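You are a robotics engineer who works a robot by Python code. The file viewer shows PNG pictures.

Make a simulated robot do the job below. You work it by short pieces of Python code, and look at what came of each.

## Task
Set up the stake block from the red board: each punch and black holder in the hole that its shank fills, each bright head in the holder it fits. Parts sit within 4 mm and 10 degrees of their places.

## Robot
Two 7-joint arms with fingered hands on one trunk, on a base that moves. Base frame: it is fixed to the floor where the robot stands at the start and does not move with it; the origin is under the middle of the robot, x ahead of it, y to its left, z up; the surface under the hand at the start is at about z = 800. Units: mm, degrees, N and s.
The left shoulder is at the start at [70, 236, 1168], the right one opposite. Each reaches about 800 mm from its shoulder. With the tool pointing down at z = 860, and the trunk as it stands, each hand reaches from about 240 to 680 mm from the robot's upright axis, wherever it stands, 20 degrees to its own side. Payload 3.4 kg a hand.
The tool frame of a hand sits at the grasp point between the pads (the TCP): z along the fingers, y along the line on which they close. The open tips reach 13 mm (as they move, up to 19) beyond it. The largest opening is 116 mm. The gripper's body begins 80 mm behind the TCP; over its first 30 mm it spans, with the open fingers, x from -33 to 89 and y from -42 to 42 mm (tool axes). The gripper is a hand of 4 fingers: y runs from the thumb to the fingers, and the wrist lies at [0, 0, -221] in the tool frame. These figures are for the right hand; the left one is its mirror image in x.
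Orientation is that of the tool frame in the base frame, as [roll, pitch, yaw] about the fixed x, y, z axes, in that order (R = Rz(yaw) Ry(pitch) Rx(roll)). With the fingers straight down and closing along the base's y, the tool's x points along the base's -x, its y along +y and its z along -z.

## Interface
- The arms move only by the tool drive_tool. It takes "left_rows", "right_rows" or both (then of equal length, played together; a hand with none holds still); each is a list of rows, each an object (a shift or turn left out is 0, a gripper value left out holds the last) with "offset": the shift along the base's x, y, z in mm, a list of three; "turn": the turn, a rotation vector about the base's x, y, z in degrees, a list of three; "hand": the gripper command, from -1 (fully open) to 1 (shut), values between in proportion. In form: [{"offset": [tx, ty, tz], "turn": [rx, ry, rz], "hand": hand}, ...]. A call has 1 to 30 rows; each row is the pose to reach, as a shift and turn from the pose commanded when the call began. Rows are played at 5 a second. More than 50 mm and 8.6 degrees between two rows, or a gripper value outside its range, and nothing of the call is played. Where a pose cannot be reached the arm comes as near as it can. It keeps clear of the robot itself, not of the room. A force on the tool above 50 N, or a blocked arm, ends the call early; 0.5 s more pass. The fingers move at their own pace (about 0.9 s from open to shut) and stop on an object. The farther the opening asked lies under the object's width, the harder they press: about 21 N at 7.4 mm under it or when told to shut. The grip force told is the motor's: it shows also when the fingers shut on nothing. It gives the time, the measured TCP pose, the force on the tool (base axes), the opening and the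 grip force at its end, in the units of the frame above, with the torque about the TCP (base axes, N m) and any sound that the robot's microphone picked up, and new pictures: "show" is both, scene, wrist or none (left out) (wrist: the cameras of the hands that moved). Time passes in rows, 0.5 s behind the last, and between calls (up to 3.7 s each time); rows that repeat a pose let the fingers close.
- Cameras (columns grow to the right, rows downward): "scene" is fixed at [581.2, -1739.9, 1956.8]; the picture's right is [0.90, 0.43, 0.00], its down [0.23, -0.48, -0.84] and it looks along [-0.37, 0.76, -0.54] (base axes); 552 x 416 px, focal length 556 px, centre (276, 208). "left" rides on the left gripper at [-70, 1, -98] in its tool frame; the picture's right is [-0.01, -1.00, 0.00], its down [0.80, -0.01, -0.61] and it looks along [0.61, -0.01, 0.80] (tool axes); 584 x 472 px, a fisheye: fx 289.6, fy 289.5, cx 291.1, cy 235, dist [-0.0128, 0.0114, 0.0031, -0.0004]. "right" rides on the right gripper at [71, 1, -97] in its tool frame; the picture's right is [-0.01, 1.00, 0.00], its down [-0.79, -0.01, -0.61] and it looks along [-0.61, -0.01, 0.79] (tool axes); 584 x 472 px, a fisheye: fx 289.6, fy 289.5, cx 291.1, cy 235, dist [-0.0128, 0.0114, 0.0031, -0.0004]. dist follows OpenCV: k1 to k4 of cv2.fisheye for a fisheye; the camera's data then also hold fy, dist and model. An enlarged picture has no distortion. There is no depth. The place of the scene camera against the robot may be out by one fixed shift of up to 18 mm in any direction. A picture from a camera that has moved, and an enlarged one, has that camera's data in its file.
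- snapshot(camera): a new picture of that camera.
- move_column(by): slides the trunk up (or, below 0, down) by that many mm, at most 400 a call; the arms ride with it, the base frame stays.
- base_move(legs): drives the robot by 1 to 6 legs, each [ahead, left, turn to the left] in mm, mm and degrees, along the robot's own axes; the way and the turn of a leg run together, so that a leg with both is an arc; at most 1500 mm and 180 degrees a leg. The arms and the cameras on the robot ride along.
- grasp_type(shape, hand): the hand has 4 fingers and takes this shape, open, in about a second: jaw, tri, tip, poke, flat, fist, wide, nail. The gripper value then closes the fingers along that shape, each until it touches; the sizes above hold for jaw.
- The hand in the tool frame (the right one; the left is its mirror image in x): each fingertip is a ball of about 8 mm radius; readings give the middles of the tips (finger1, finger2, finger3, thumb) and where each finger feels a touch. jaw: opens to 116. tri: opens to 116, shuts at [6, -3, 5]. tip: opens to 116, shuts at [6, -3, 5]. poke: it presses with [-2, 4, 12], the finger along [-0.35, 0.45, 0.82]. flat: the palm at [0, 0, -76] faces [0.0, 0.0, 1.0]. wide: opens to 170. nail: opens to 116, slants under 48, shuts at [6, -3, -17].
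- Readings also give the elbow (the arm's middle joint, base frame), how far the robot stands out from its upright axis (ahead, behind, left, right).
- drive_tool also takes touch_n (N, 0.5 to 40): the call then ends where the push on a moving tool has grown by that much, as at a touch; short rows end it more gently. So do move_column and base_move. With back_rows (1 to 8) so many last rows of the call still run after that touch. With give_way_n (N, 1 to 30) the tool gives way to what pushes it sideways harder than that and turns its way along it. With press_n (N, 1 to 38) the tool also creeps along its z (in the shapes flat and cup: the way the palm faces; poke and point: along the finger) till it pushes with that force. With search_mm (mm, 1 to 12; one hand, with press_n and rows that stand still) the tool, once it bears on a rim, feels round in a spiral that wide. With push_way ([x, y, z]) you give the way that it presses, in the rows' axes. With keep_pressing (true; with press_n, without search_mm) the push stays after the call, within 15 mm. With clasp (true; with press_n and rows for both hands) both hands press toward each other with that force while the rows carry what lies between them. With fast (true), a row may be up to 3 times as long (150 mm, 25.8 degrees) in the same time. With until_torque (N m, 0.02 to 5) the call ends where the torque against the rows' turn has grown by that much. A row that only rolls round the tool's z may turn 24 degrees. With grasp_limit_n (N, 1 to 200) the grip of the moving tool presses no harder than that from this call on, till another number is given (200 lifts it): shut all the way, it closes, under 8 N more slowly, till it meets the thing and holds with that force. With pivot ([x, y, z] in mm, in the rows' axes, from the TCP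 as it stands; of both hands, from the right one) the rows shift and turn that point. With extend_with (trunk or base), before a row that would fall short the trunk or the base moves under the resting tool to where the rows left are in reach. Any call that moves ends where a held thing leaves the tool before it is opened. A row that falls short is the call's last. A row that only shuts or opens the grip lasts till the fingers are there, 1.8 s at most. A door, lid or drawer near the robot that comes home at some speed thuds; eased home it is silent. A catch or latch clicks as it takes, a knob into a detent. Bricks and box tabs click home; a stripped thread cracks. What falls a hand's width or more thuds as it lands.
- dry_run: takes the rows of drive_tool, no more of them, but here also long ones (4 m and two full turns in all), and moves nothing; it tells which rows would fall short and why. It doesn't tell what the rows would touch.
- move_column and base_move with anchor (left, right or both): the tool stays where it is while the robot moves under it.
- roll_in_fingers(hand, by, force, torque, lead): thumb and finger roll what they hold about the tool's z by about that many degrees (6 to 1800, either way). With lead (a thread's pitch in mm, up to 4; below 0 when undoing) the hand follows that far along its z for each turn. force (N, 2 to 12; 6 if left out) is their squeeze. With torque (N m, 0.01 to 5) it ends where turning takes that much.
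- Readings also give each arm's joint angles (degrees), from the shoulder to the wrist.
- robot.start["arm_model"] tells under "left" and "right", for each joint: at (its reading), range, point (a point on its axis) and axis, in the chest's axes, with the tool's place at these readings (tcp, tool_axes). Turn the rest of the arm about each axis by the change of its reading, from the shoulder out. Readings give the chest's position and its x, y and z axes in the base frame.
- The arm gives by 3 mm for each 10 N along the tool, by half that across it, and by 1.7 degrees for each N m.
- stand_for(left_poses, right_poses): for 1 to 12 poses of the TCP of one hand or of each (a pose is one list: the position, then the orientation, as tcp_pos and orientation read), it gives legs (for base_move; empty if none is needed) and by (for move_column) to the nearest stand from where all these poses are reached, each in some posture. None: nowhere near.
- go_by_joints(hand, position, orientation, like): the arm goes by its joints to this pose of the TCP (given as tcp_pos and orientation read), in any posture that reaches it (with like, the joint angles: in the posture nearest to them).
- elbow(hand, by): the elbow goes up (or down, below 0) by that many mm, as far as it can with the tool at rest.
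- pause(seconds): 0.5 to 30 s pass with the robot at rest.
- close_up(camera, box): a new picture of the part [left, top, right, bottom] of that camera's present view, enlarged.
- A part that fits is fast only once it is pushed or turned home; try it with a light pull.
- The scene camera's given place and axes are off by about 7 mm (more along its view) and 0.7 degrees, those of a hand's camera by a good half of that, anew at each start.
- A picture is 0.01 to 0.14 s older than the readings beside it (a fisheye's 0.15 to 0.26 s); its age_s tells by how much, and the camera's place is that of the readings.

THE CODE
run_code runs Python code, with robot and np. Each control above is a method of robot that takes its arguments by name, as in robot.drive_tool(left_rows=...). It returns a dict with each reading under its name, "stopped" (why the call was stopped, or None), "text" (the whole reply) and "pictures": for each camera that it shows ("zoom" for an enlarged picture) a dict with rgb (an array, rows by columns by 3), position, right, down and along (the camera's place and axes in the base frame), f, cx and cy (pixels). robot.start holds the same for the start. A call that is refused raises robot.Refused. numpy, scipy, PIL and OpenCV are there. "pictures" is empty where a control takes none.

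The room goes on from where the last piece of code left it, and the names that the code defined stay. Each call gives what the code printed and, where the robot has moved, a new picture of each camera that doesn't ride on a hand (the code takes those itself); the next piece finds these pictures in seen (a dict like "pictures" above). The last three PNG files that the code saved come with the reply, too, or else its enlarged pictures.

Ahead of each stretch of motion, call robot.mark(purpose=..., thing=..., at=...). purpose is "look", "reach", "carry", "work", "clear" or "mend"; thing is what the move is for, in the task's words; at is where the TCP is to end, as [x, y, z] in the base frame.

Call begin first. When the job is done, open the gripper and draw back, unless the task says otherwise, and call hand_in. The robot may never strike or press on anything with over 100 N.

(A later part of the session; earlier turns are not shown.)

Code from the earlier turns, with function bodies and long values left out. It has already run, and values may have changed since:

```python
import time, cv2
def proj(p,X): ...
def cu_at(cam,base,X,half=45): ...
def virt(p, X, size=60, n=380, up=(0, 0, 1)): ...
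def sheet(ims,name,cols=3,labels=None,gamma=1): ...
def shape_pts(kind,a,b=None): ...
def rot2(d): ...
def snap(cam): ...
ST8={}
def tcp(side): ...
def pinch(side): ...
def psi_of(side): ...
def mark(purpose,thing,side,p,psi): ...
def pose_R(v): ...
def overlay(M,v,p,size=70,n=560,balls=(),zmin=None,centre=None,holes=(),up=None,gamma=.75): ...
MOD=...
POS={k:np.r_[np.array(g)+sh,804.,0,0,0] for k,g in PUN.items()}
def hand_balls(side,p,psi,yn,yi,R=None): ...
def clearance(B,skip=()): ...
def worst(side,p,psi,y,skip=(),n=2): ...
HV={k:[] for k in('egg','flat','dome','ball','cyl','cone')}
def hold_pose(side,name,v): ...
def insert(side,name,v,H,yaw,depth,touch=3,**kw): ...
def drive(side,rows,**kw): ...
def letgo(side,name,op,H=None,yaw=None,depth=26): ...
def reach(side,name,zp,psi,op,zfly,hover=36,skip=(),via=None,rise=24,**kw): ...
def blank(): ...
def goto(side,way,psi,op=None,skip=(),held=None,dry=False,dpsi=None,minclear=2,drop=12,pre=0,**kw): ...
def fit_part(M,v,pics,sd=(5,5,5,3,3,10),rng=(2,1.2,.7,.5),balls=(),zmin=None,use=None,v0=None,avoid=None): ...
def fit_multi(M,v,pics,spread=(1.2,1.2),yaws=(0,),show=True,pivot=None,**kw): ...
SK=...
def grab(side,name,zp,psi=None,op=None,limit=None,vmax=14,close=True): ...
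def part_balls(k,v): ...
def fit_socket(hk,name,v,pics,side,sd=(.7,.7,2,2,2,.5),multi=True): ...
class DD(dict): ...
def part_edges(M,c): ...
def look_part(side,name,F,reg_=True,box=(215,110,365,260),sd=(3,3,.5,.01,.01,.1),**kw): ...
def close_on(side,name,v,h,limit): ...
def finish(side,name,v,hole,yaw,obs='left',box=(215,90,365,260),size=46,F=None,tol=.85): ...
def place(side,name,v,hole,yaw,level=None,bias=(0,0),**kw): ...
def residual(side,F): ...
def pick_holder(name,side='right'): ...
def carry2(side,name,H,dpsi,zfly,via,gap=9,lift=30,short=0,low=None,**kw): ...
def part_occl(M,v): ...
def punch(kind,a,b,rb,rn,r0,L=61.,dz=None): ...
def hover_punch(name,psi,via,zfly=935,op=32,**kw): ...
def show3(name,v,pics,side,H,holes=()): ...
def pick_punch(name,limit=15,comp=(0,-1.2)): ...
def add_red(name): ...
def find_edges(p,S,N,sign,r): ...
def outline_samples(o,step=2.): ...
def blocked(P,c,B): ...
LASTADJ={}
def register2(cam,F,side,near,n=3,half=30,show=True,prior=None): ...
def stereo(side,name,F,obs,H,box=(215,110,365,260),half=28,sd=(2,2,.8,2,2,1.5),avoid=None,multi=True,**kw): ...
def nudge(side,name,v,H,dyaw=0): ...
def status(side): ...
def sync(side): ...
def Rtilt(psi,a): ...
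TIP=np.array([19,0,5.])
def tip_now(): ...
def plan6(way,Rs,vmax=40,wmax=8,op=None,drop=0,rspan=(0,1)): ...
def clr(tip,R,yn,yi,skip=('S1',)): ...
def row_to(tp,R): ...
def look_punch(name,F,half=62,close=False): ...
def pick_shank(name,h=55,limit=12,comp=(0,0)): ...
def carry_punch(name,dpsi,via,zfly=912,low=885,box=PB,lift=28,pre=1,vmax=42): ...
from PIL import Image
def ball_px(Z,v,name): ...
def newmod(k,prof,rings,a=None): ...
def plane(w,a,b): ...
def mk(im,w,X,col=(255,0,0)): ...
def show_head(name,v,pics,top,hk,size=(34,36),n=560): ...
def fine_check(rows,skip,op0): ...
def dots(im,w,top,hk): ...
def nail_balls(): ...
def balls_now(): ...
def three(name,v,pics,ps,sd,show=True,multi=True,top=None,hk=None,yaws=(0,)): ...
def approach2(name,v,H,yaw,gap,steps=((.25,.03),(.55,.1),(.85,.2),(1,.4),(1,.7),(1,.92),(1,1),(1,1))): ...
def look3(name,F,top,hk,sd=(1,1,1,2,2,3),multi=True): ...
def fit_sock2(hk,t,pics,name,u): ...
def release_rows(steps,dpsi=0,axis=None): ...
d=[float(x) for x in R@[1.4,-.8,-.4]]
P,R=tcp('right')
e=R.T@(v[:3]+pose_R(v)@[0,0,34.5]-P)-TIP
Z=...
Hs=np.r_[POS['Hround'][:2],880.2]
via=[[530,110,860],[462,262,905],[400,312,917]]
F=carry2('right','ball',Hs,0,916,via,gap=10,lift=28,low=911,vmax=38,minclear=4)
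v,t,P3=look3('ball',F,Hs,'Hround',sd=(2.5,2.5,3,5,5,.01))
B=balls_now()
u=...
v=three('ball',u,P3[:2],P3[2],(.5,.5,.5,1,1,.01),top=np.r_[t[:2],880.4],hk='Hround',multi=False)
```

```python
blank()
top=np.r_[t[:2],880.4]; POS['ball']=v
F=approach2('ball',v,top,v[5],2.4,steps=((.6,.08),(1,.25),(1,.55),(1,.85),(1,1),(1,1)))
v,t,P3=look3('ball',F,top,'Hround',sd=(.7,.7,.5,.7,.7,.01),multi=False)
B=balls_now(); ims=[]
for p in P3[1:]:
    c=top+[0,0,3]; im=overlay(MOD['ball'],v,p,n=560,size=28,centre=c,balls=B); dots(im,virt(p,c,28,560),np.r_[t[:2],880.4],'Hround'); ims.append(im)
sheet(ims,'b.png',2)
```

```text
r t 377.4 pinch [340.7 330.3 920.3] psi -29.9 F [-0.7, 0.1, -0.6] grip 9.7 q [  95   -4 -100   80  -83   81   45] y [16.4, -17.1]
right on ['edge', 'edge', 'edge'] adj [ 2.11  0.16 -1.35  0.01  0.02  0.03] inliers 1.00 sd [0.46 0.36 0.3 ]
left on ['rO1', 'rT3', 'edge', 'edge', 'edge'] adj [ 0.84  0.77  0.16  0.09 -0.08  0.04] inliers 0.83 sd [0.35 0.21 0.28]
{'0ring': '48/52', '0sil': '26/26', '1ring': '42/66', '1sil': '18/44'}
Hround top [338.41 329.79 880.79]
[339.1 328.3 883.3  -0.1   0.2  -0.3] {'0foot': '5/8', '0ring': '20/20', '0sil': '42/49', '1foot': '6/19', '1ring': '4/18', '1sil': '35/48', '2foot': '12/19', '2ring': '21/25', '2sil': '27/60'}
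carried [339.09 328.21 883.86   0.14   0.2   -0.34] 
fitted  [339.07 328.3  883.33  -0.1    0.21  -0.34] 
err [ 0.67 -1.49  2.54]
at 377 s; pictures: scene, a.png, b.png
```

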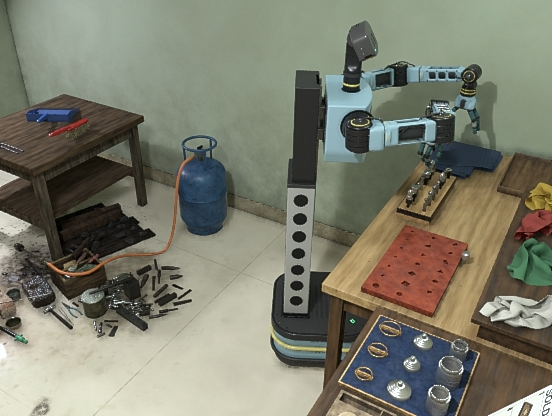

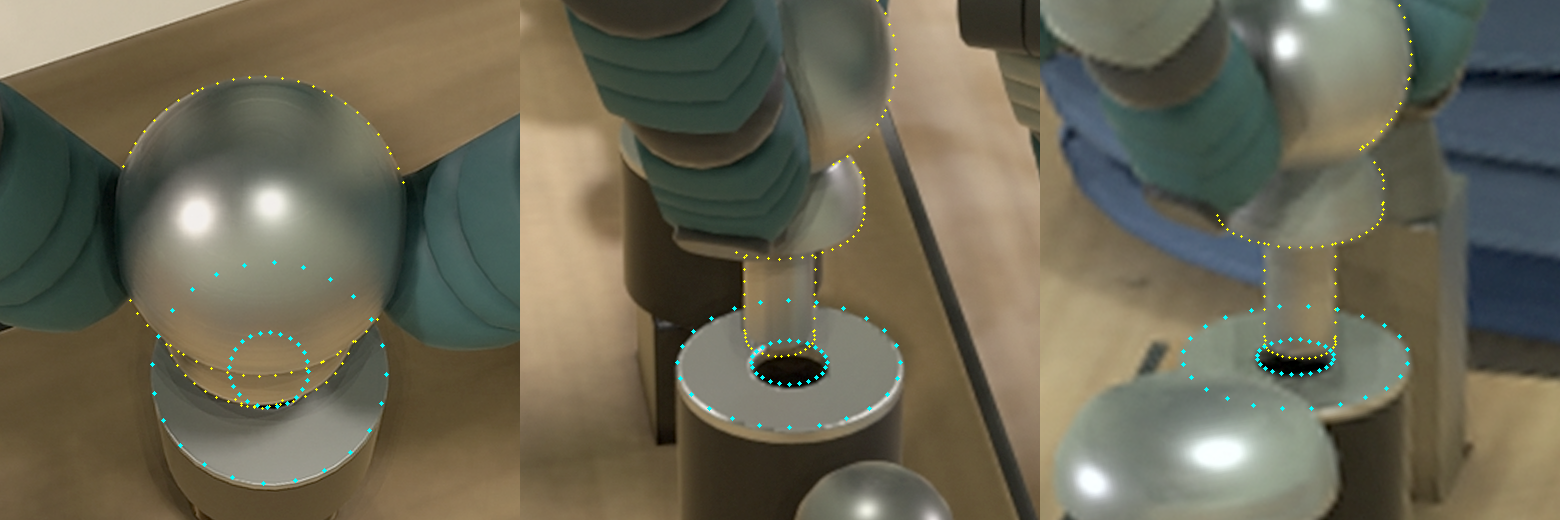

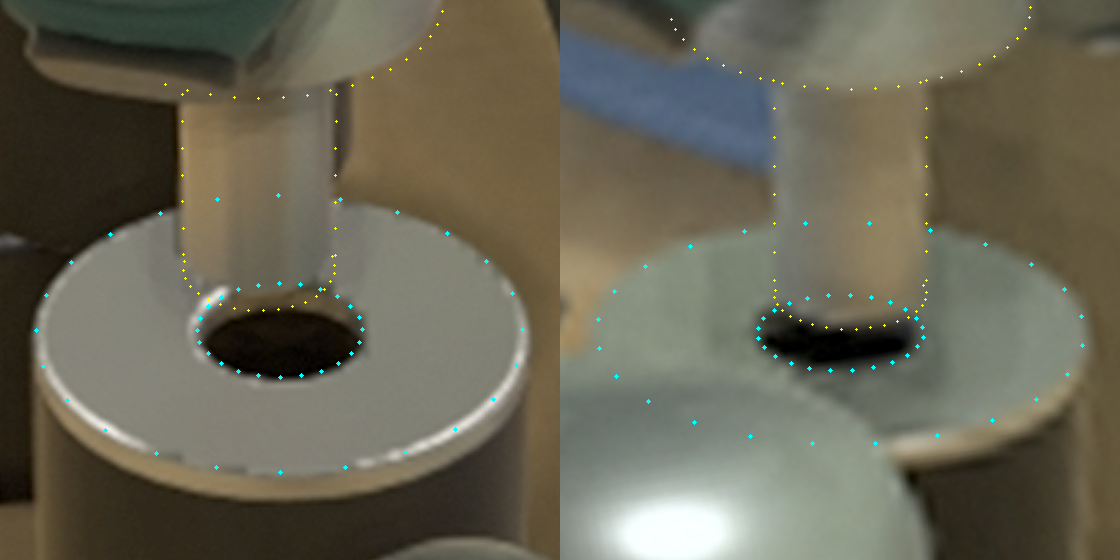

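```python
blank()
top=np.r_[338.4,329.8,880.4]; POS['ball']=v; hold_pose('right','ball',v)
d=[float(top[0]-v[0]),float(top[1]-v[1]),-.4]
r=drive('right',[dict(offset=d)]*3); F=sync('right'); status('right')
v,t,P3=look3('ball',F,top,'Hround',sd=(.7,.7,.5,.7,.7,.01),multi=False)
B=balls_now(); ims=[]
for p in P3[1:]:
    c=top+[0,0,3]; im=overlay(MOD['ball'],v,p,n=560,size=28,centre=c,balls=B); dots(im,virt(p,c,28,560),np.r_[t[:2],880.4],'Hround'); ims.append(im)
sheet(ims,'a.png',2)
```

```text
r t 378.2 pinch [340.1 330.7 919.7] psi -29.9 F [0.5, 0.1, -1.5] grip 10.0 q [  95   -5 -100   80  -83   81   45] y [16.4, -17.1]
right on ['edge', 'edge', 'edge'] adj [ 2.01  0.15 -0.67  0.01  0.02  0.02] inliers 1.00 sd [0.46 0.36 0.31]
left on ['rO1', 'rT3', 'edge', 'edge', 'edge'] adj [ 0.84  0.7   0.12  0.08 -0.09  0.04] inliers 0.84 sd [0.36 0.21 0.28]
{'0ring': '46/51', '0sil': '26/26', '1ring': '42/66', '1sil': '19/44'}
Hround top [338.47 329.9  880.9 ]
[338.1 328.9 882.9   0.2   0.1  -0.3] {'0foot': '6/8', '0ring': '19/20', '0sil': '43/49', '1foot': '4/19', '1ring': '12/14', '1sil': '31/48', '2foot': '1/19', '2ring': '1/23', '2sil': '48/61'}
carried [338.17 328.93 882.13  -0.02   0.27  -0.35] 
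fitted  [338.14 328.9  882.86   0.22   0.14  -0.35] 
err [-0.33 -1.    1.96]
at 378 s; pictures: scene, a.png
```

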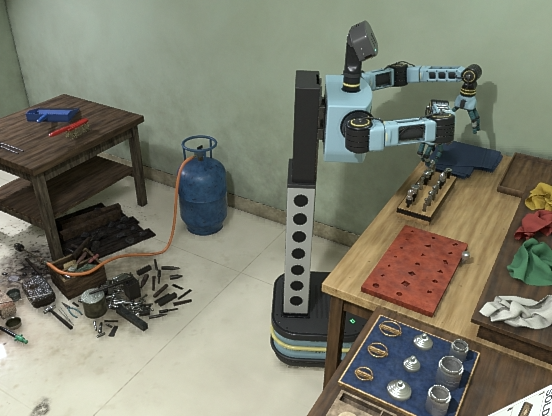

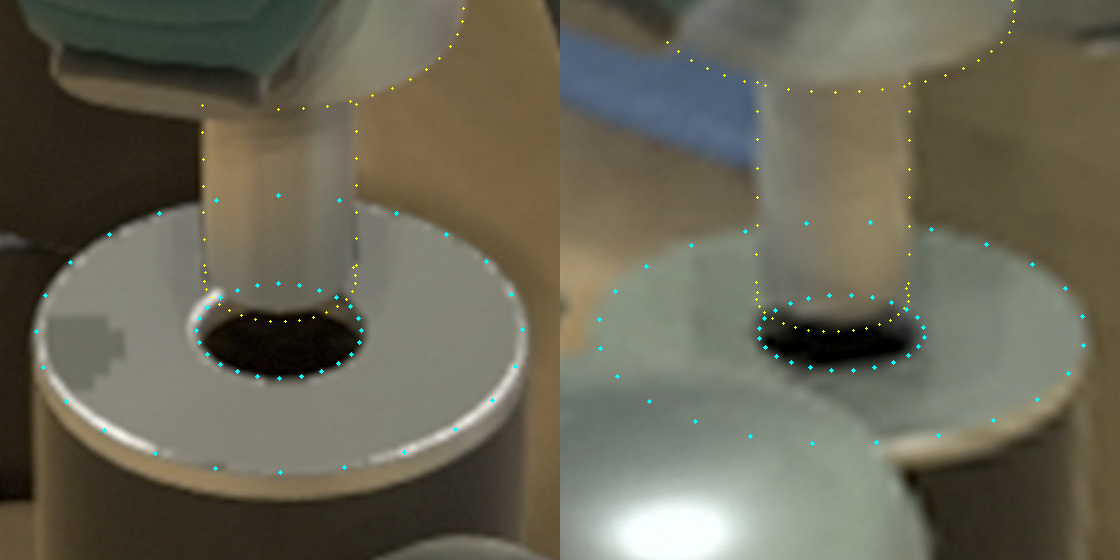

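```python
blank()
top=np.r_[338.35,329.8,880.4]; POS['ball']=v
F,d=insert('right','ball',v,top,v[5],15.5,level=False,touch=2.5)
print(ST8['right_fingertips'],ST8.get('right_touch'))
v,t,P3=look3('ball',F,top,'Hround',sd=(.7,.7,1,1,1,.01),multi=False)
```

```text
clear [(5.2, 'Hround', 11), (13.8, 'dome', 6)]
STOP: stopped in row 12 (right hand): the force on the tool changed by as much as was asked; the
r t 381.0 pinch [338.8 333.  901.8] psi -30.0 F [0.5, -0.7, -0.1] grip 10.1 q [  93   -6 -102   80  -84   80   46] y [15.9, -16.3]
rows 12 foot [337.9 333.3 864.3  -0.3  -0.1  -0.4] depth 16.1
[[19.0, 15.9, 4.1], [-19.1, 4.9, 4.2], [-19.8, -5.8, 4.5], [18.9, -16.3, 5.5]] [[18.3, 11.5, 3.1], None, None, [17.7, -12.3, 4.8]]
right on ['edge', 'edge', 'edge'] adj [ 2.24 -0.52 -0.61  0.01  0.02  0.02] inliers 1.00 sd [0.44 0.33 0.3 ]
left on ['rO1', 'rT3', 'edge', 'edge', 'edge'] adj [ 0.77  0.73  0.16  0.09 -0.09  0.02] inliers 0.83 sd [0.36 0.2  0.28]
{'0ring': '36/45', '0sil': '26/26', '1ring': '36/55', '1sil': '19/40'}
Hround top [337.81 330.11 880.75]
[337.4 330.1 864.3   0.1   2.2  -0.4] {'0foot': '6/9', '0ring': '19/20', '0sil': '43/45', '1foot': '0/8', '1ring': '6/13', '1sil': '33/44', '2ring': '2/16', '2sil': '29/41'}
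carried [337.47 330.88 864.5   -0.25  -0.04  -0.38] 
fitted  [337.4  330.15 864.31   0.06   2.19  -0.38] 
err [ -0.41   0.04 -16.44]
at 381 s; pictures: scene, a.png
```

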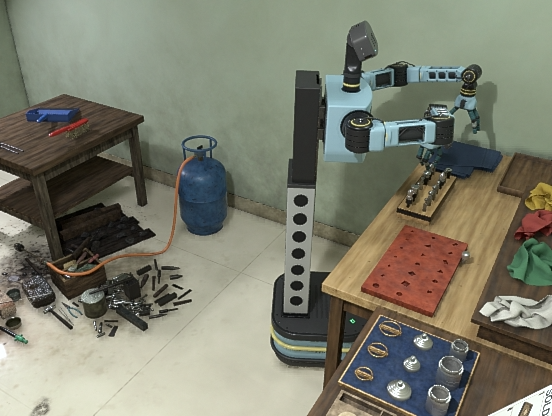

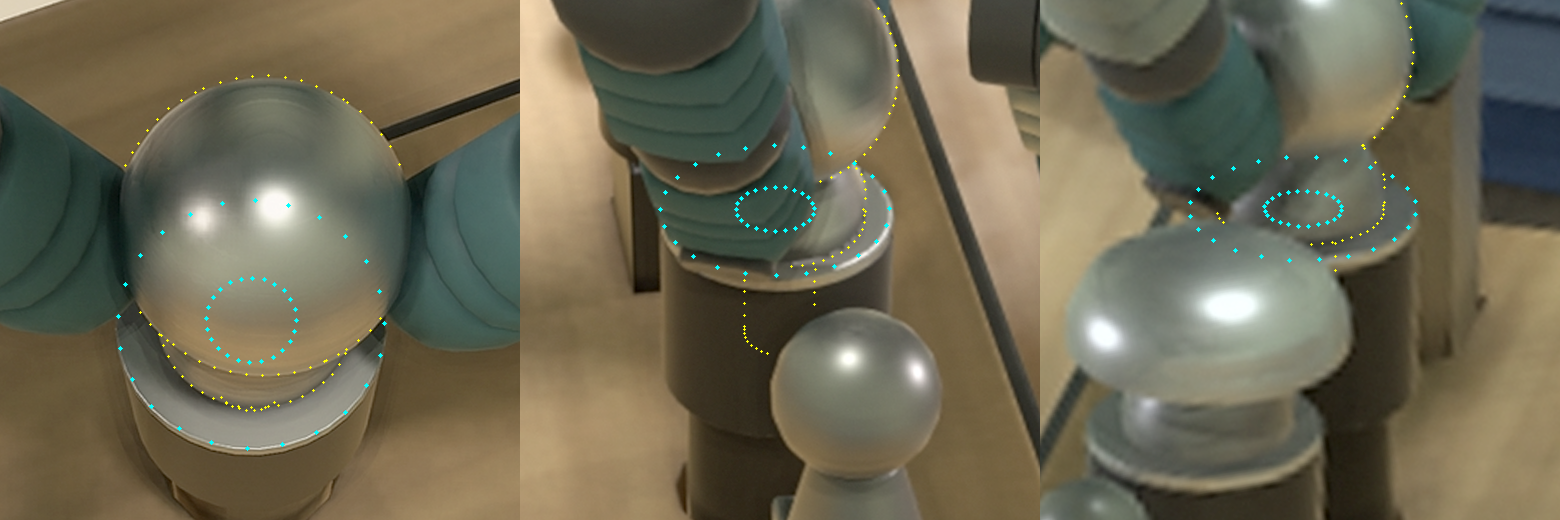

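```python
blank()
POS['Hround']=np.r_[338.2,329.7,814,0,0,0]
p=pinch('right'); ps=psi_of('right')
for yy in (20,23.5,26):
    c=clearance(hand_balls('right',p,ps,yy,yy),('ball',)); print(yy,sorted([(round(c[k],1),k) for k in c])[:3])
F=letgo('right','ball',31,np.r_[338.0,330.2,880.4],0,16)
print([(ps,worst('right',[*POS['cyl'][:2],798+35+5],ps,26,('cyl',),n=1)) for ps in (-20,-10,0,10,20)])
print([(ps,worst('right',[*POS['Hhex'][:2],864+h+5],ps,24,('cyl','Hhex'),n=1)) for h in (35,30) for ps in (-26,-16,-6,4,14,24)])
reach('right','cyl',798+35+5,-3,36,945,hover=30,via=[[470,110]],vmax=47,rise=28,dry=True)
```

```text
20 [(10.6, 'Hround'), (10.6, 'dome'), (12.8, 'S2')]
23.5 [(8.4, 'dome'), (10.6, 'S2'), (12.2, 'Hround')]
26 [(6.9, 'dome'), (9.1, 'S2'), (13.6, 'Hround')]
r t 382.2 pinch [338.7 332.9 901.9] psi -30.0 F [0.4, -0.2, -0.4] grip 0.0 q [  93   -6 -102   80  -84   80   46] y [24.6, -23.2]
[(-20, [(6.9, 'red')]), (-10, [(6.9, 'red')]), (0, [(6.9, 'red')]), (10, [(6.9, 'red')]), (20, [(6.9, 'red')])]
[(-26, [(4.1, 'S2')]), (-16, [(8.1, 'S2')]), (-6, [(9.1, 'S2')]), (4, [(8.0, 'S2')]), (14, [(4.5, 'S2')]), (24, [(1.1, 'S2')]), (-26, [(3.4, 'S2')]), (-16, [(6.8, 'S2')]), (-6, [(6.4, 'O2')]), (4, [(6.8, 'S2')]), (14, [(3.9, 'S2')]), (24, [(-0.0, 'S2')])]
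19 rows; clear [(1.3, 'ball', 0), (17.2, 'cone', 3), (18.9, 'cyl', 17), (28.2, 'S3', 5)]
at 382 s; pictures: scene, a.png
```

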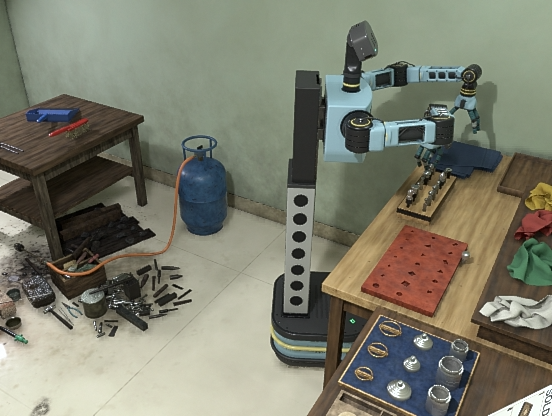

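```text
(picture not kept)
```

```python
blank()
F=reach('right','cyl',798+35+5,-9,37,948,hover=30,via=[[470,110]],vmax=47,rise=28,minclear=1)
register2('right',F,'right',POS['cyl'],n=4)
p=cu_at('right',F,POS['cyl'][:3]+[0,0,28],44); HV['cyl'].append(p); B=balls_now()
v=fit_multi(MOD['cyl'],POS['cyl'],[p],sd=(2,2,.6,.01,.01,.1),spread=(1,1),balls=B)
sheet([overlay(MOD['cyl'],v,p,size=56,n=460,balls=B)],'a.png',1)
```

```text
20 rows; clear [(1.1, 'ball', 0), (19.1, 'cyl', 18), (19.9, 'cone', 3), (31.0, 'S3', 5)]
r t 387.3 pinch [ 551.8 -125.2  867. ] psi -8.9 F [-0.3, -0.5, 0.5] grip 0.0 q [  92   80 -108  105  -94   75  -34] y [25.9, -26.0]
right on ['rR1', 'rT3', 'rO1', 'rS2'] adj [-0.08  0.54 -0.79 -0.03 -0.01 -0.02] inliers 0.94 sd [0.29 0.32 0.16]
0.81 [ 553.   -123.59  799.46    0.      0.     -2.84]
{'0ring': '17/22', '0sil': '46/56'}
at 387 s; pictures: scene, a.png
```

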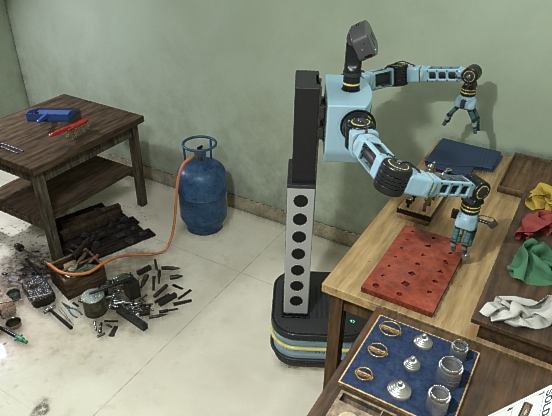

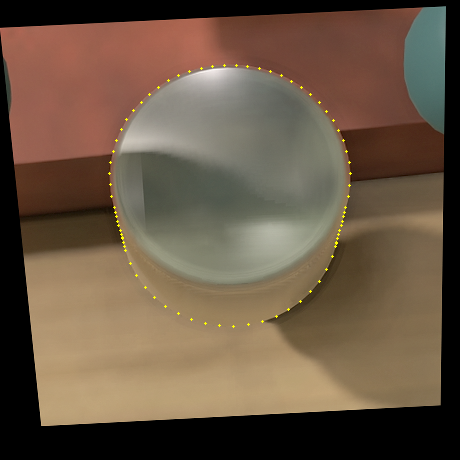

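```python
blank()
POS['cyl'][:3]=[552.7,-123.9,798.9]
F=grab('right','cyl',798+35+5,close=False,limit=None,op=33)
register2('right',F,'right',POS['cyl'],n=4); POS['cyl'][:3]=[552.9,-123.6,799.]
v,Z,B=look_part('right','cyl',F,reg_=False,box=(205,95,375,270),sd=(2,2,1,.01,.01,.1)); print(v,ST8['right_fingertips'])
sheet([overlay(MOD['cyl'],v,Z,size=56,n=460,balls=B)],'a.png',1)
```

```text
clear [(6.9, 'red', 3)]
r t 388.6 pinch [ 553.1 -122.3  837.1] psi -8.9 F [0.1, 0.0, 0.5] grip 0.0 q [  89   78 -109  103  -95   70  -34] y [24.9, -25.4]
[]
right on ['rR1', 'rT3', 'rT1', 'rO1'] adj [ 1.62  1.56 -2.6  -0.04  0.01  0.01] inliers 0.99 sd [0.27 0.28 0.28]
0.95 [ 553.21 -123.53  799.43    0.      0.     -2.84]
{'0foot': '2/3', '0ring': '20/23', '0sil': '57/57'}
axis - pinch (tool axes) [ 0.02 -0.5  -0.  ] height of tips over foot 35.8
[ 553.2 -123.5  799.4    0.     0.    -2.8] [[18.6, 24.9, 3.5], [-19.2, 24.0, 4.8], [-19.2, -23.7, 4.6], [19.0, -25.4, 4.9]]
at 389 s; pictures: scene, a.png
```

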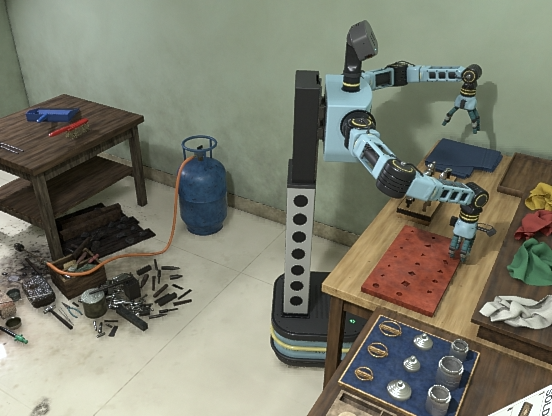

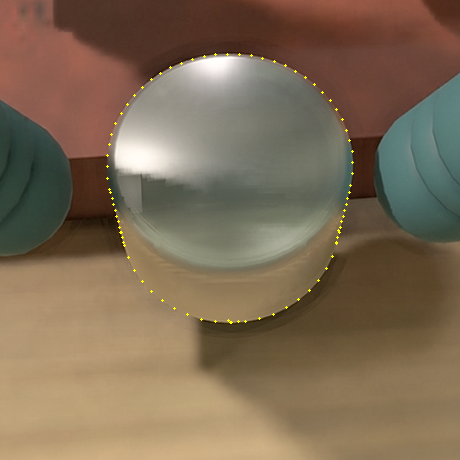

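```python
blank(); POS['cyl']=v
F=close_on('right','cyl',v,34.,12); print(ST8['right_fingertips'])
register2('right',F,'right',POS['cyl'],n=4)
v,Z,B=look_part('right','cyl',F,reg_=False,box=(205,95,375,270),sd=(1,1,1,2,2,.1)); print(v)
sheet([overlay(MOD['cyl'],v,Z,size=56,n=460,balls=B)],'a.png',1)
POS['cyl']=v; hold_pose('right','cyl',v); Hs=np.r_[POS['Hhex'][:2],880.2]; print(POS['Hhex'])
via=[[520,100,850],[475,290,885],[440,358,900]]
carry2('right','cyl',Hs,-3,900,via,gap=10,lift=30,low=903,vmax=42,dry=True)
```

```text
r t 390.8 pinch [ 553.2 -122.7  835.4] psi -8.8 F [-0.4, 0.3, -0.6] grip 11.6 q [  88   77 -109  102  -95   70  -34] y [19.7, -16.1]
['right_touch: [[17.8, 13.8, 3.5], -, -, [19.3, -10.3, 4.4]]']
[[19.2, 19.7, 4.2], [-18.8, 5.3, 4.4], [-18.4, -4.7, 3.0], [19.1, -16.1, 3.3]]
right on ['rT2', 'rT3', 'rS2', 'rS3'] adj [ 0.8   0.83 -0.09  0.06 -0.11  0.02] inliers 1.00 sd [0.25 0.23 0.16]
0.87 [ 553.16 -123.88  799.43   -0.61   -3.04   -2.84]
0.65 [ 552.83 -123.98  801.17    2.33   -2.39   -2.84]
{'0foot': '5/6', '0ring': '17/22', '0side': '0/1', '0sil': '37/39'}
axis - pinch (tool axes) [0.53 2.24 0.04] height of tips over foot 31.5
[ 553.2 -123.9  799.4   -0.6   -3.    -2.8]
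[403.9 373.1 814.    0.    0.  -35.8]
22 rows; clear [(10.2, 'held-Hhex', 20), (10.8, 'red', 0), (22.0, 'S2', 20), (25.1, 'O2', 13)]
at 391 s; pictures: scene, a.png
```

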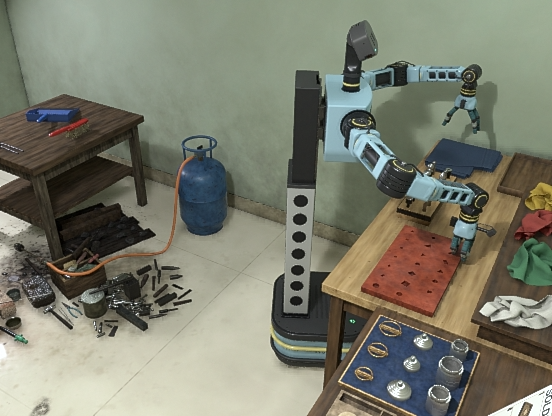

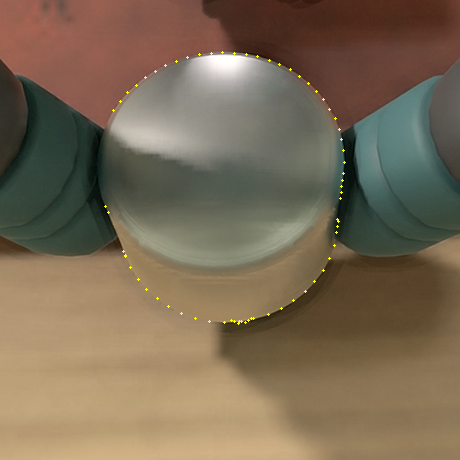

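```python
blank()
F=carry2('right','cyl',Hs,-3,900,via,gap=10,lift=30,low=903,vmax=42,minclear=4)
print(ST8['right_fingertips'],ST8.get('right_touch'))
v,t,P3=look3('cyl',F,Hs,'Hhex',sd=(2.5,2.5,3,4,4,5))
```

```text
22 rows; clear [(10.2, 'held-Hhex', 20), (10.8, 'red', 0), (22.0, 'S2', 20), (25.1, 'O2', 13)]
r t 396.1 pinch [403.8 374.9 927.4] psi -11.9 F [0.7, -0.6, -0.6] grip 11.8 q [ 93 -12 -98  58 -83  84  12] y [19.7, -16.1]
[[19.2, 19.7, 4.2], [-18.8, 5.3, 4.4], [-19.5, -5.6, 3.0], [19.1, -16.1, 3.3]] [[18.2, 14.8, 4.1], None, None, [19.5, -11.9, 4.2]]
right on ['edge', 'edge', 'edge'] adj [ 1.8  -0.51 -0.3   0.01  0.04 -0.03] inliers 1.00 sd [0.41 0.47 0.17]
left on ['rO1', 'edge', 'edge', 'edge'] adj [ 1.04  0.64  0.32  0.06 -0.12 -0.01] inliers 0.85 sd [0.38 0.18 0.28]
{'0ring': '48/50', '0sil': '12/26', '1ring': '40/67', '1sil': '16/28'}
Hhex top [404.78 372.3  880.82]
0.77 [404.17 371.49 890.42   0.41  -1.17  -7.34]
{'0foot': '0/2', '0ring': '21/21', '0sil': '41/43', '1foot': '22/28', '1ring': '15/18', '1side': '31/35', '1sil': '14/24', '2foot': '27/28', '2ring': '13/31', '2side': '30/46', '2sil': '23/30'}
carried [404.53 372.1  890.87  -0.81  -2.71  -5.76] 
fitted  [404.17 371.49 890.42   0.41  -1.17  -7.34] 
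err [-0.61 -0.81  9.6 ]
at 396 s; pictures: scene, a.png
```

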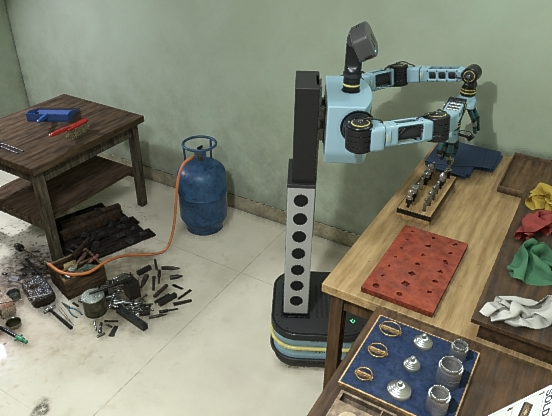

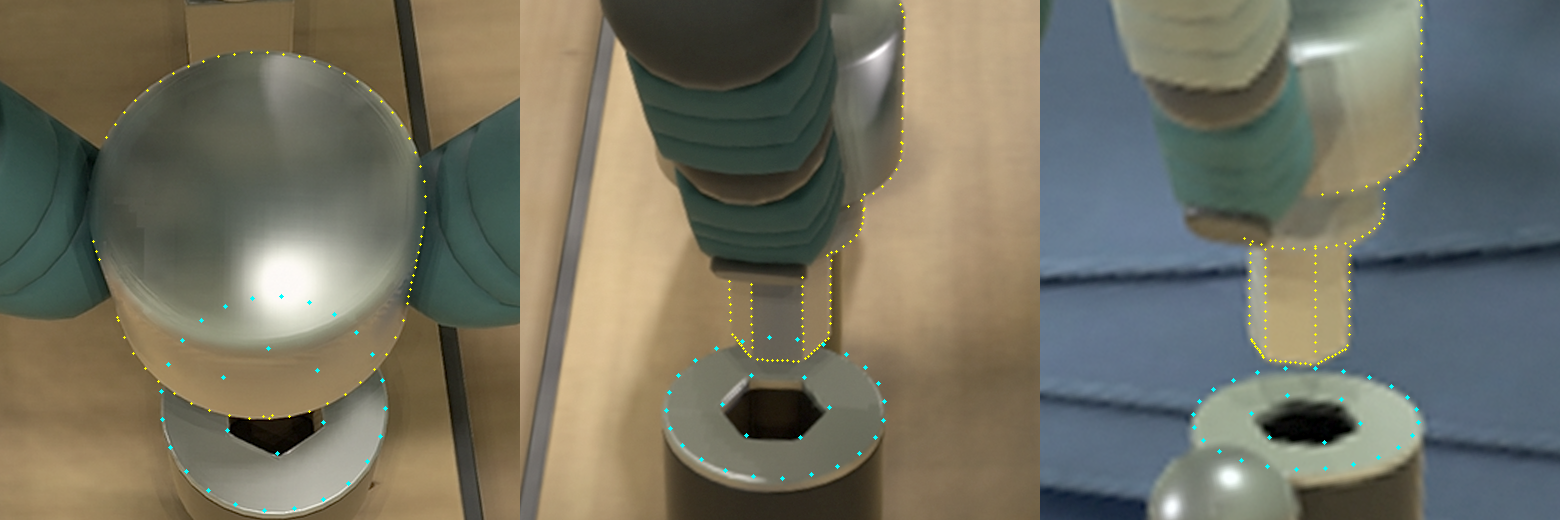

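```python
blank()
top=np.r_[t[:2],880.4]; B=balls_now(); ims=[]
FO=snap('left'); register2('left',FO,'right',top,half=24,prior=LASTADJ['left']); po=cu_at('left',FO,top+[0,0,5],20)
c=top+[0,0,5]; w=virt(po,c,30,700); im=(255*(w['rgb']/255.)**.75).astype(np.uint8); ims.append(im)
# top-down rectified view of the socket
g=np.linspace(-14,14,700); X,Y=np.meshgrid(g,-g); W=np.c_[X.ravel(),Y.ravel(),np.zeros(X.size)]+top; uv=proj(po,W)
rect=cv2.remap(po['rgb'],uv[:,0].reshape(700,700).astype(np.float32),uv[:,1].reshape(700,700).astype(np.float32),cv2.INTER_CUBIC); rect=(255*(rect/255.)**.75).astype(np.uint8)
kind,a,b,dy=SK['Hhex']; Q=shape_pts(kind,a,b)@rot2(POS['Hhex'][5]+dy).T
for q in Q: cv2.circle(rect,(int(350+q[0]*25),int(350-q[1]*25)),3,(0,255,255),-1)
ims.append(rect); sheet(ims,'a.png',2); print(POS['Hhex'],np.degrees(np.arctan2(Q[:,1],Q[:,0])))
```

```text
left on ['rO1', 'edge', 'edge', 'edge'] adj [ 1.19  0.56  0.39  0.04 -0.14 -0.03] inliers 0.85 sd [0.38 0.18 0.28]
[405.1 372.6 814.8  -0.2  -0.3 -35.8] [  54.2  114.2  174.2 -125.8  -65.8   -5.8]
at 396 s; pictures: a.png
```

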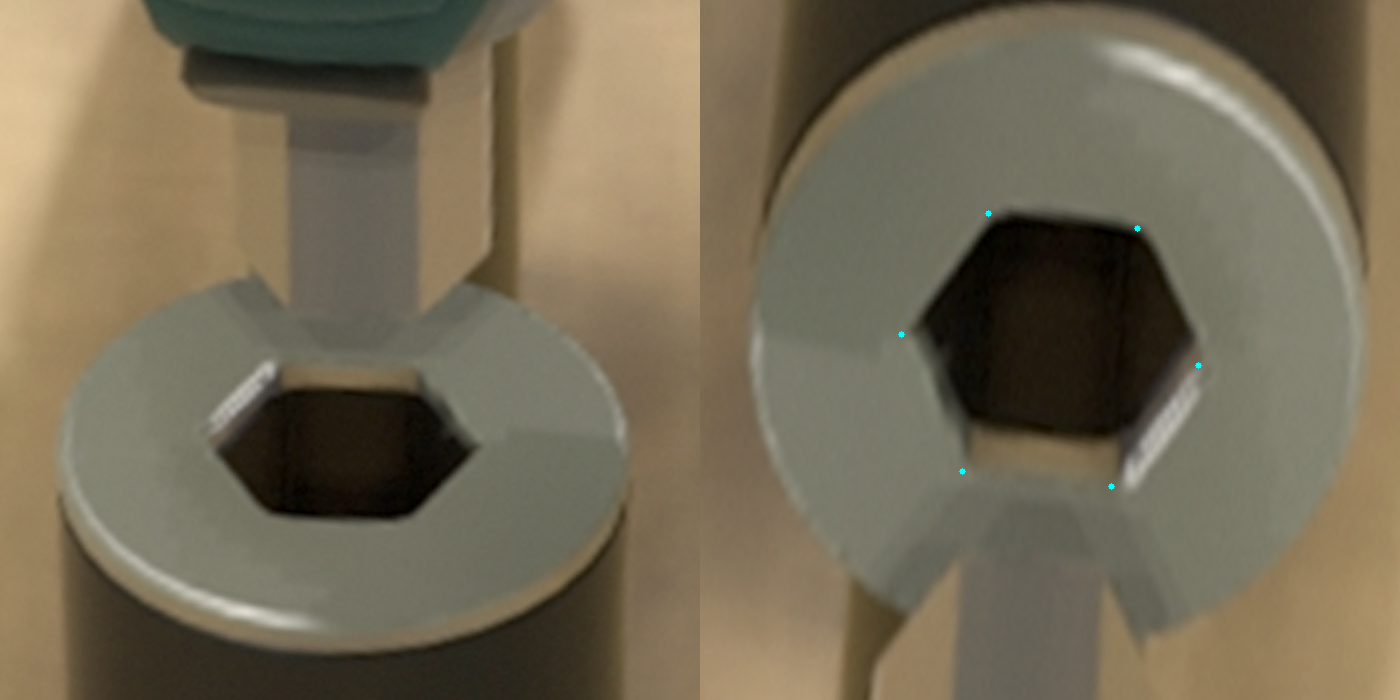

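```python
blank()
top=np.r_[404.9,372.35,880.4]; POS['cyl']=v
F=approach2('cyl',v,top,-6.0,2.4,steps=((.6,.08),(1,.25),(1,.55),(1,.85),(1,1),(1,1)))
v,t,P3=look3('cyl',F,top,'Hhex',sd=(.7,.7,.5,.7,.7,1.5),multi=False)
B=balls_now(); ims=[]
for p in P3[1:]:
    c=top+[0,0,3]; im=overlay(MOD['cyl'],v,p,n=560,size=28,centre=c,balls=B); dots(im,virt(p,c,28,560),top,'Hhex'); ims.append(im)
sheet(ims,'b.png',2); print(v[:3]-top)
```

```text
r t 397.8 pinch [404.9 376.6 918.1] psi -10.5 F [0.4, -0.3, -0.6] grip 12.4 q [ 92 -14 -99  55 -83  84  10] y [19.7, -16.1]
right on ['edge', 'edge', 'edge'] adj [ 1.67  1.28 -1.07 -0.02  0.02  0.  ] inliers 0.98 sd [0.4  0.46 0.17]
left on ['rO1', 'edge', 'edge', 'edge'] adj [ 1.31  0.64  0.46  0.04 -0.16 -0.06] inliers 0.90 sd [0.38 0.18 0.27]
{'0ring': '41/47', '0sil': '15/26', '1ring': '40/65', '1sil': '16/28'}
Hhex top [404.84 372.37 880.86]
[404.5 373.1 882.6   0.2  -0.4  -5.7] {'0ring': '22/22', '0sil': '33/44', '1foot': '26/27', '1ring': '17/18', '1side': '23/31', '1sil': '11/21', '2foot': '9/28', '2ring': '14/33', '2side': '31/46', '2sil': '21/31'}
carried [404.58 372.82 882.88   0.09  -0.01  -6.04] 
fitted  [404.54 373.09 882.65   0.24  -0.4   -5.69] 
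err [-0.3   0.72  1.79]
[-0.4  0.7  2.2]
at 398 s; pictures: scene, a.png, b.png
```

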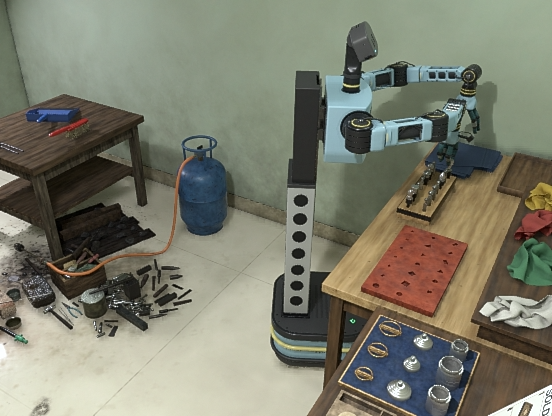

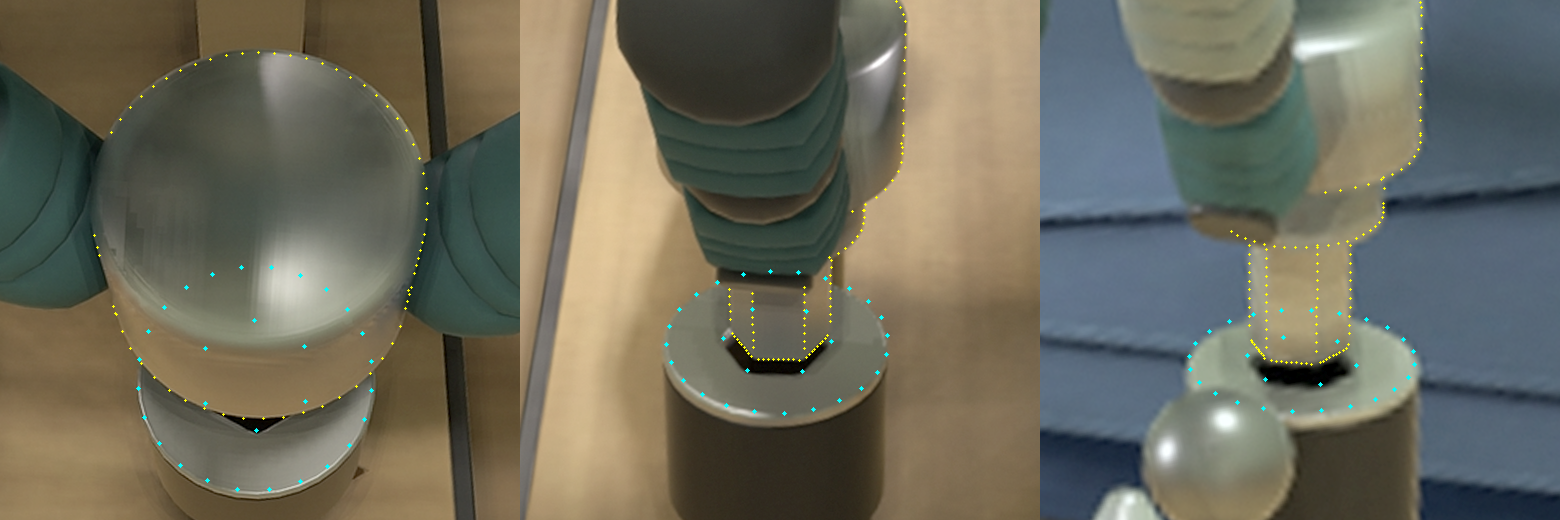

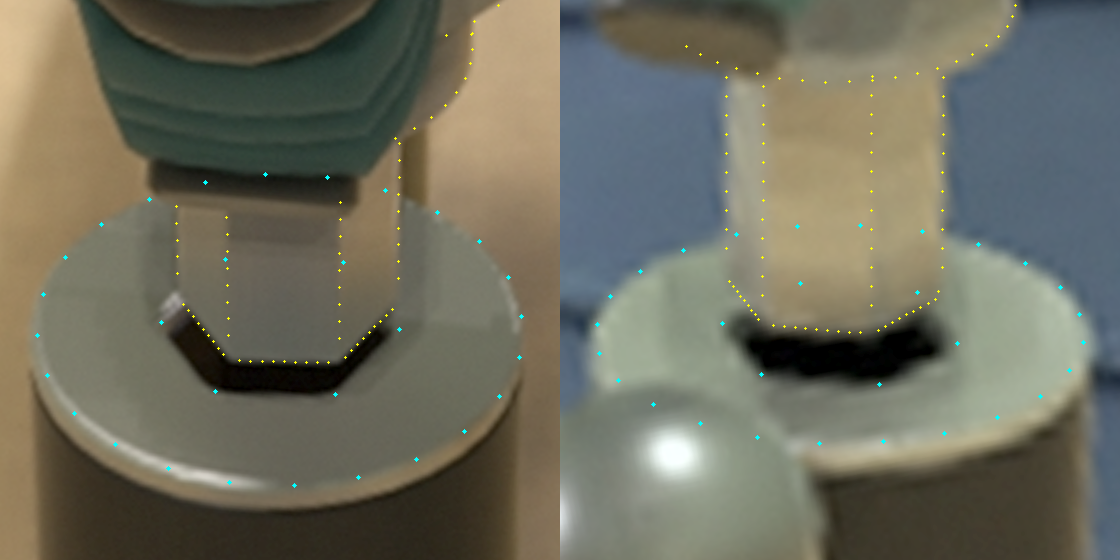

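```python
blank()
top=np.r_[405.0,372.3,880.4]; POS['cyl']=v
F,d=insert('right','cyl',v,top,v[5],15.5,level=False,touch=2.5)
print(ST8['right_fingertips'],ST8.get('right_touch'))
v,t,P3=look3('cyl',F,top,'Hhex',sd=(.7,.7,1,1,1,.1),multi=False)
```

```text
clear [(5.2, 'Hhex', 11), (7.5, 'S2', 10)]
STOP: stopped in row 12 (right hand): the force on the tool changed by as much as was asked; the
r t 400.6 pinch [405.5 375.1 901. ] psi -10.6 F [-0.4, -0.4, 0.8] grip 11.9 q [  90  -14 -101   54  -84   83   10] y [19.5, -16.1]
rows 12 foot [406.  372.9 863.8   0.    0.1  -5.8] depth 16.6
[[19.5, 19.5, 3.5], [-18.8, 5.3, 4.4], [-19.5, -5.6, 3.0], [19.1, -16.1, 3.3]] [[17.5, 14.3, 4.0], None, None, [18.9, -11.7, 4.7]]
right on ['edge', 'edge'] adj [ 1.14  0.38  0.46 -0.    0.02 -0.01] inliers 1.00 sd [0.48 1.03 1.71]
left on ['rO1', 'rT3', 'edge', 'edge', 'edge'] adj [ 1.39  0.58  0.56  0.02 -0.2  -0.09] inliers 0.82 sd [0.36 0.16 0.27]
{'0ring': '35/38', '0sil': '15/15', '1ring': '23/38', '1sil': '10/22'}
Hhex top [405.11 372.33 880.94]
[405.2 372.3 864.9   0.5  -0.3  -5.8] {'0ring': '19/20', '0sil': '38/42', '1foot': '0/27', '1ring': '11/16', '1side': '3/20', '1sil': '16/21', '2foot': '1/19', '2ring': '15/33', '2side': '2/25', '2sil': '21/32'}
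carried [405.17 371.87 863.73   0.02   0.08  -5.78] 
fitted  [405.15 372.28 864.91   0.46  -0.25  -5.78] 
err [  0.05  -0.05 -16.03]
at 401 s; pictures: scene, a.png
```

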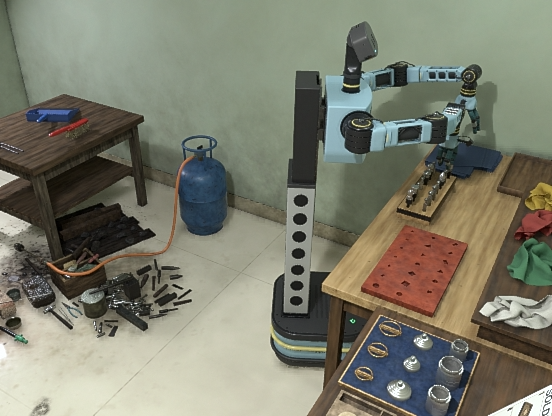

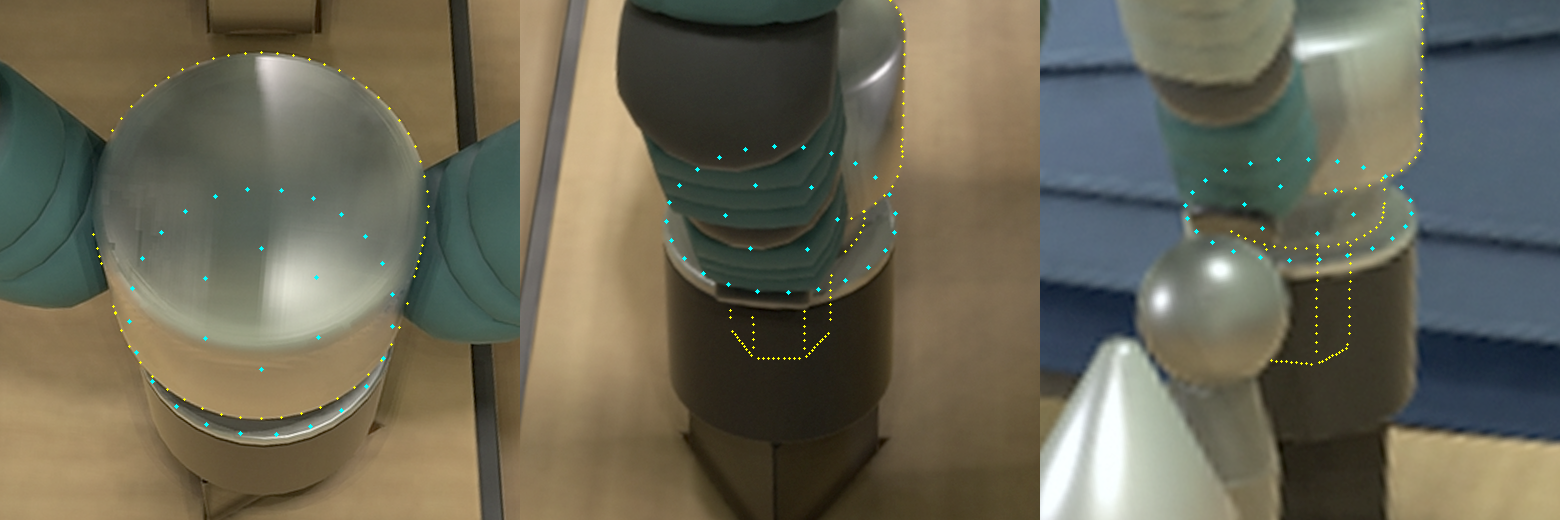

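```python
blank()
F=letgo('right','cyl',35,np.r_[405.1,372.3,880.6],-5.8,16)
p=pinch('right'); tgt=np.array([480,215,1015.])
mark('clear','stake block','right',tgt,-6)
way=[p+[0,0,32],p+[8,-18,75],tgt]
goto('right',way,-6,op=116,op_span=(.28,.95),drop=0,dry=True,vmax=42)
F=goto('right',way,-6,op=116,op_span=(.28,.95),drop=0,vmax=42,minclear=1.5)
Image.fromarray(F['rgb']).save('b.png')
```

```text
r t 401.9 pinch [405.4 375.1 901.1] psi -10.6 F [-0.4, 0.2, -0.2] grip 0.0 q [  90  -14 -101   54  -84   83   10] y [26.7, -25.9]
8 rows; clear [(2.0, 'cyl', 0), (68.8, 'cone', 3)]
8 rows; clear [(2.0, 'cyl', 0), (68.8, 'cone', 3)]
r t 404.0 pinch [ 481.3  215.9 1017.1] psi -6.1 F [-0.5, 0.2, 0.3] grip 0.2 q [102  24 -93  90 -80  92   3] y [66.6, -65.8]
at 404 s; pictures: scene, a.png, b.png
```

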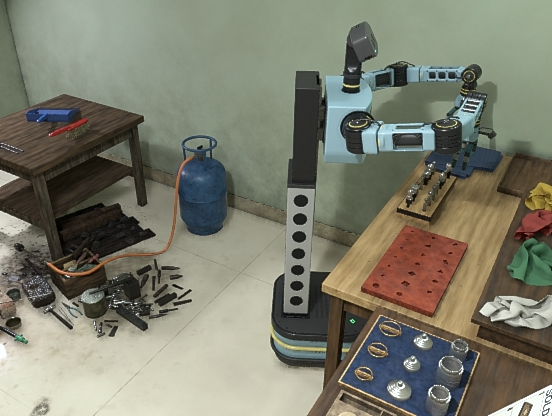

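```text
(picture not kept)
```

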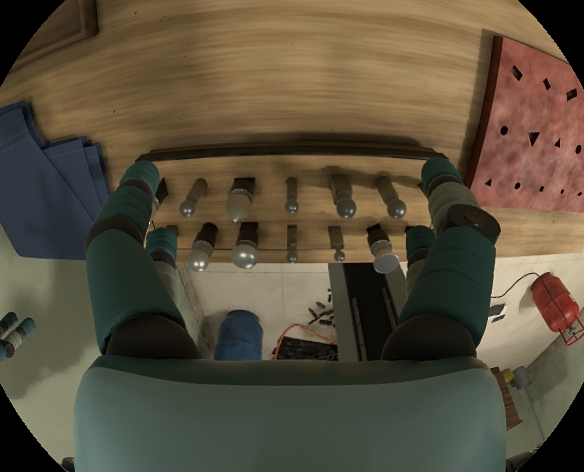

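```python
FS=snap('scene'); z=robot.close_up(camera='scene',box=[390,155,470,225])['pictures']['zoom']['rgb']
F=snap('right'); zr=robot.close_up(camera='right',box=[140,130,450,300])['pictures']['zoom']['rgb']
FO=snap('left'); zl=cu_at('left',FO,np.array([365,270,870.]),95)['rgb']
Image.fromarray(z).resize((1104,832),Image.LANCZOS).save('a.png'); Image.fromarray(zr[::-1,::-1]).resize((1168,944),Image.LANCZOS).save('b.png'); Image.fromarray(zl[::-1,::-1]).resize((1000,int(1000*zl.shape[0]/zl.shape[1])),Image.LANCZOS).save('c.png')
```

```text
at 404 s; pictures: a.png, b.png, c.png
```

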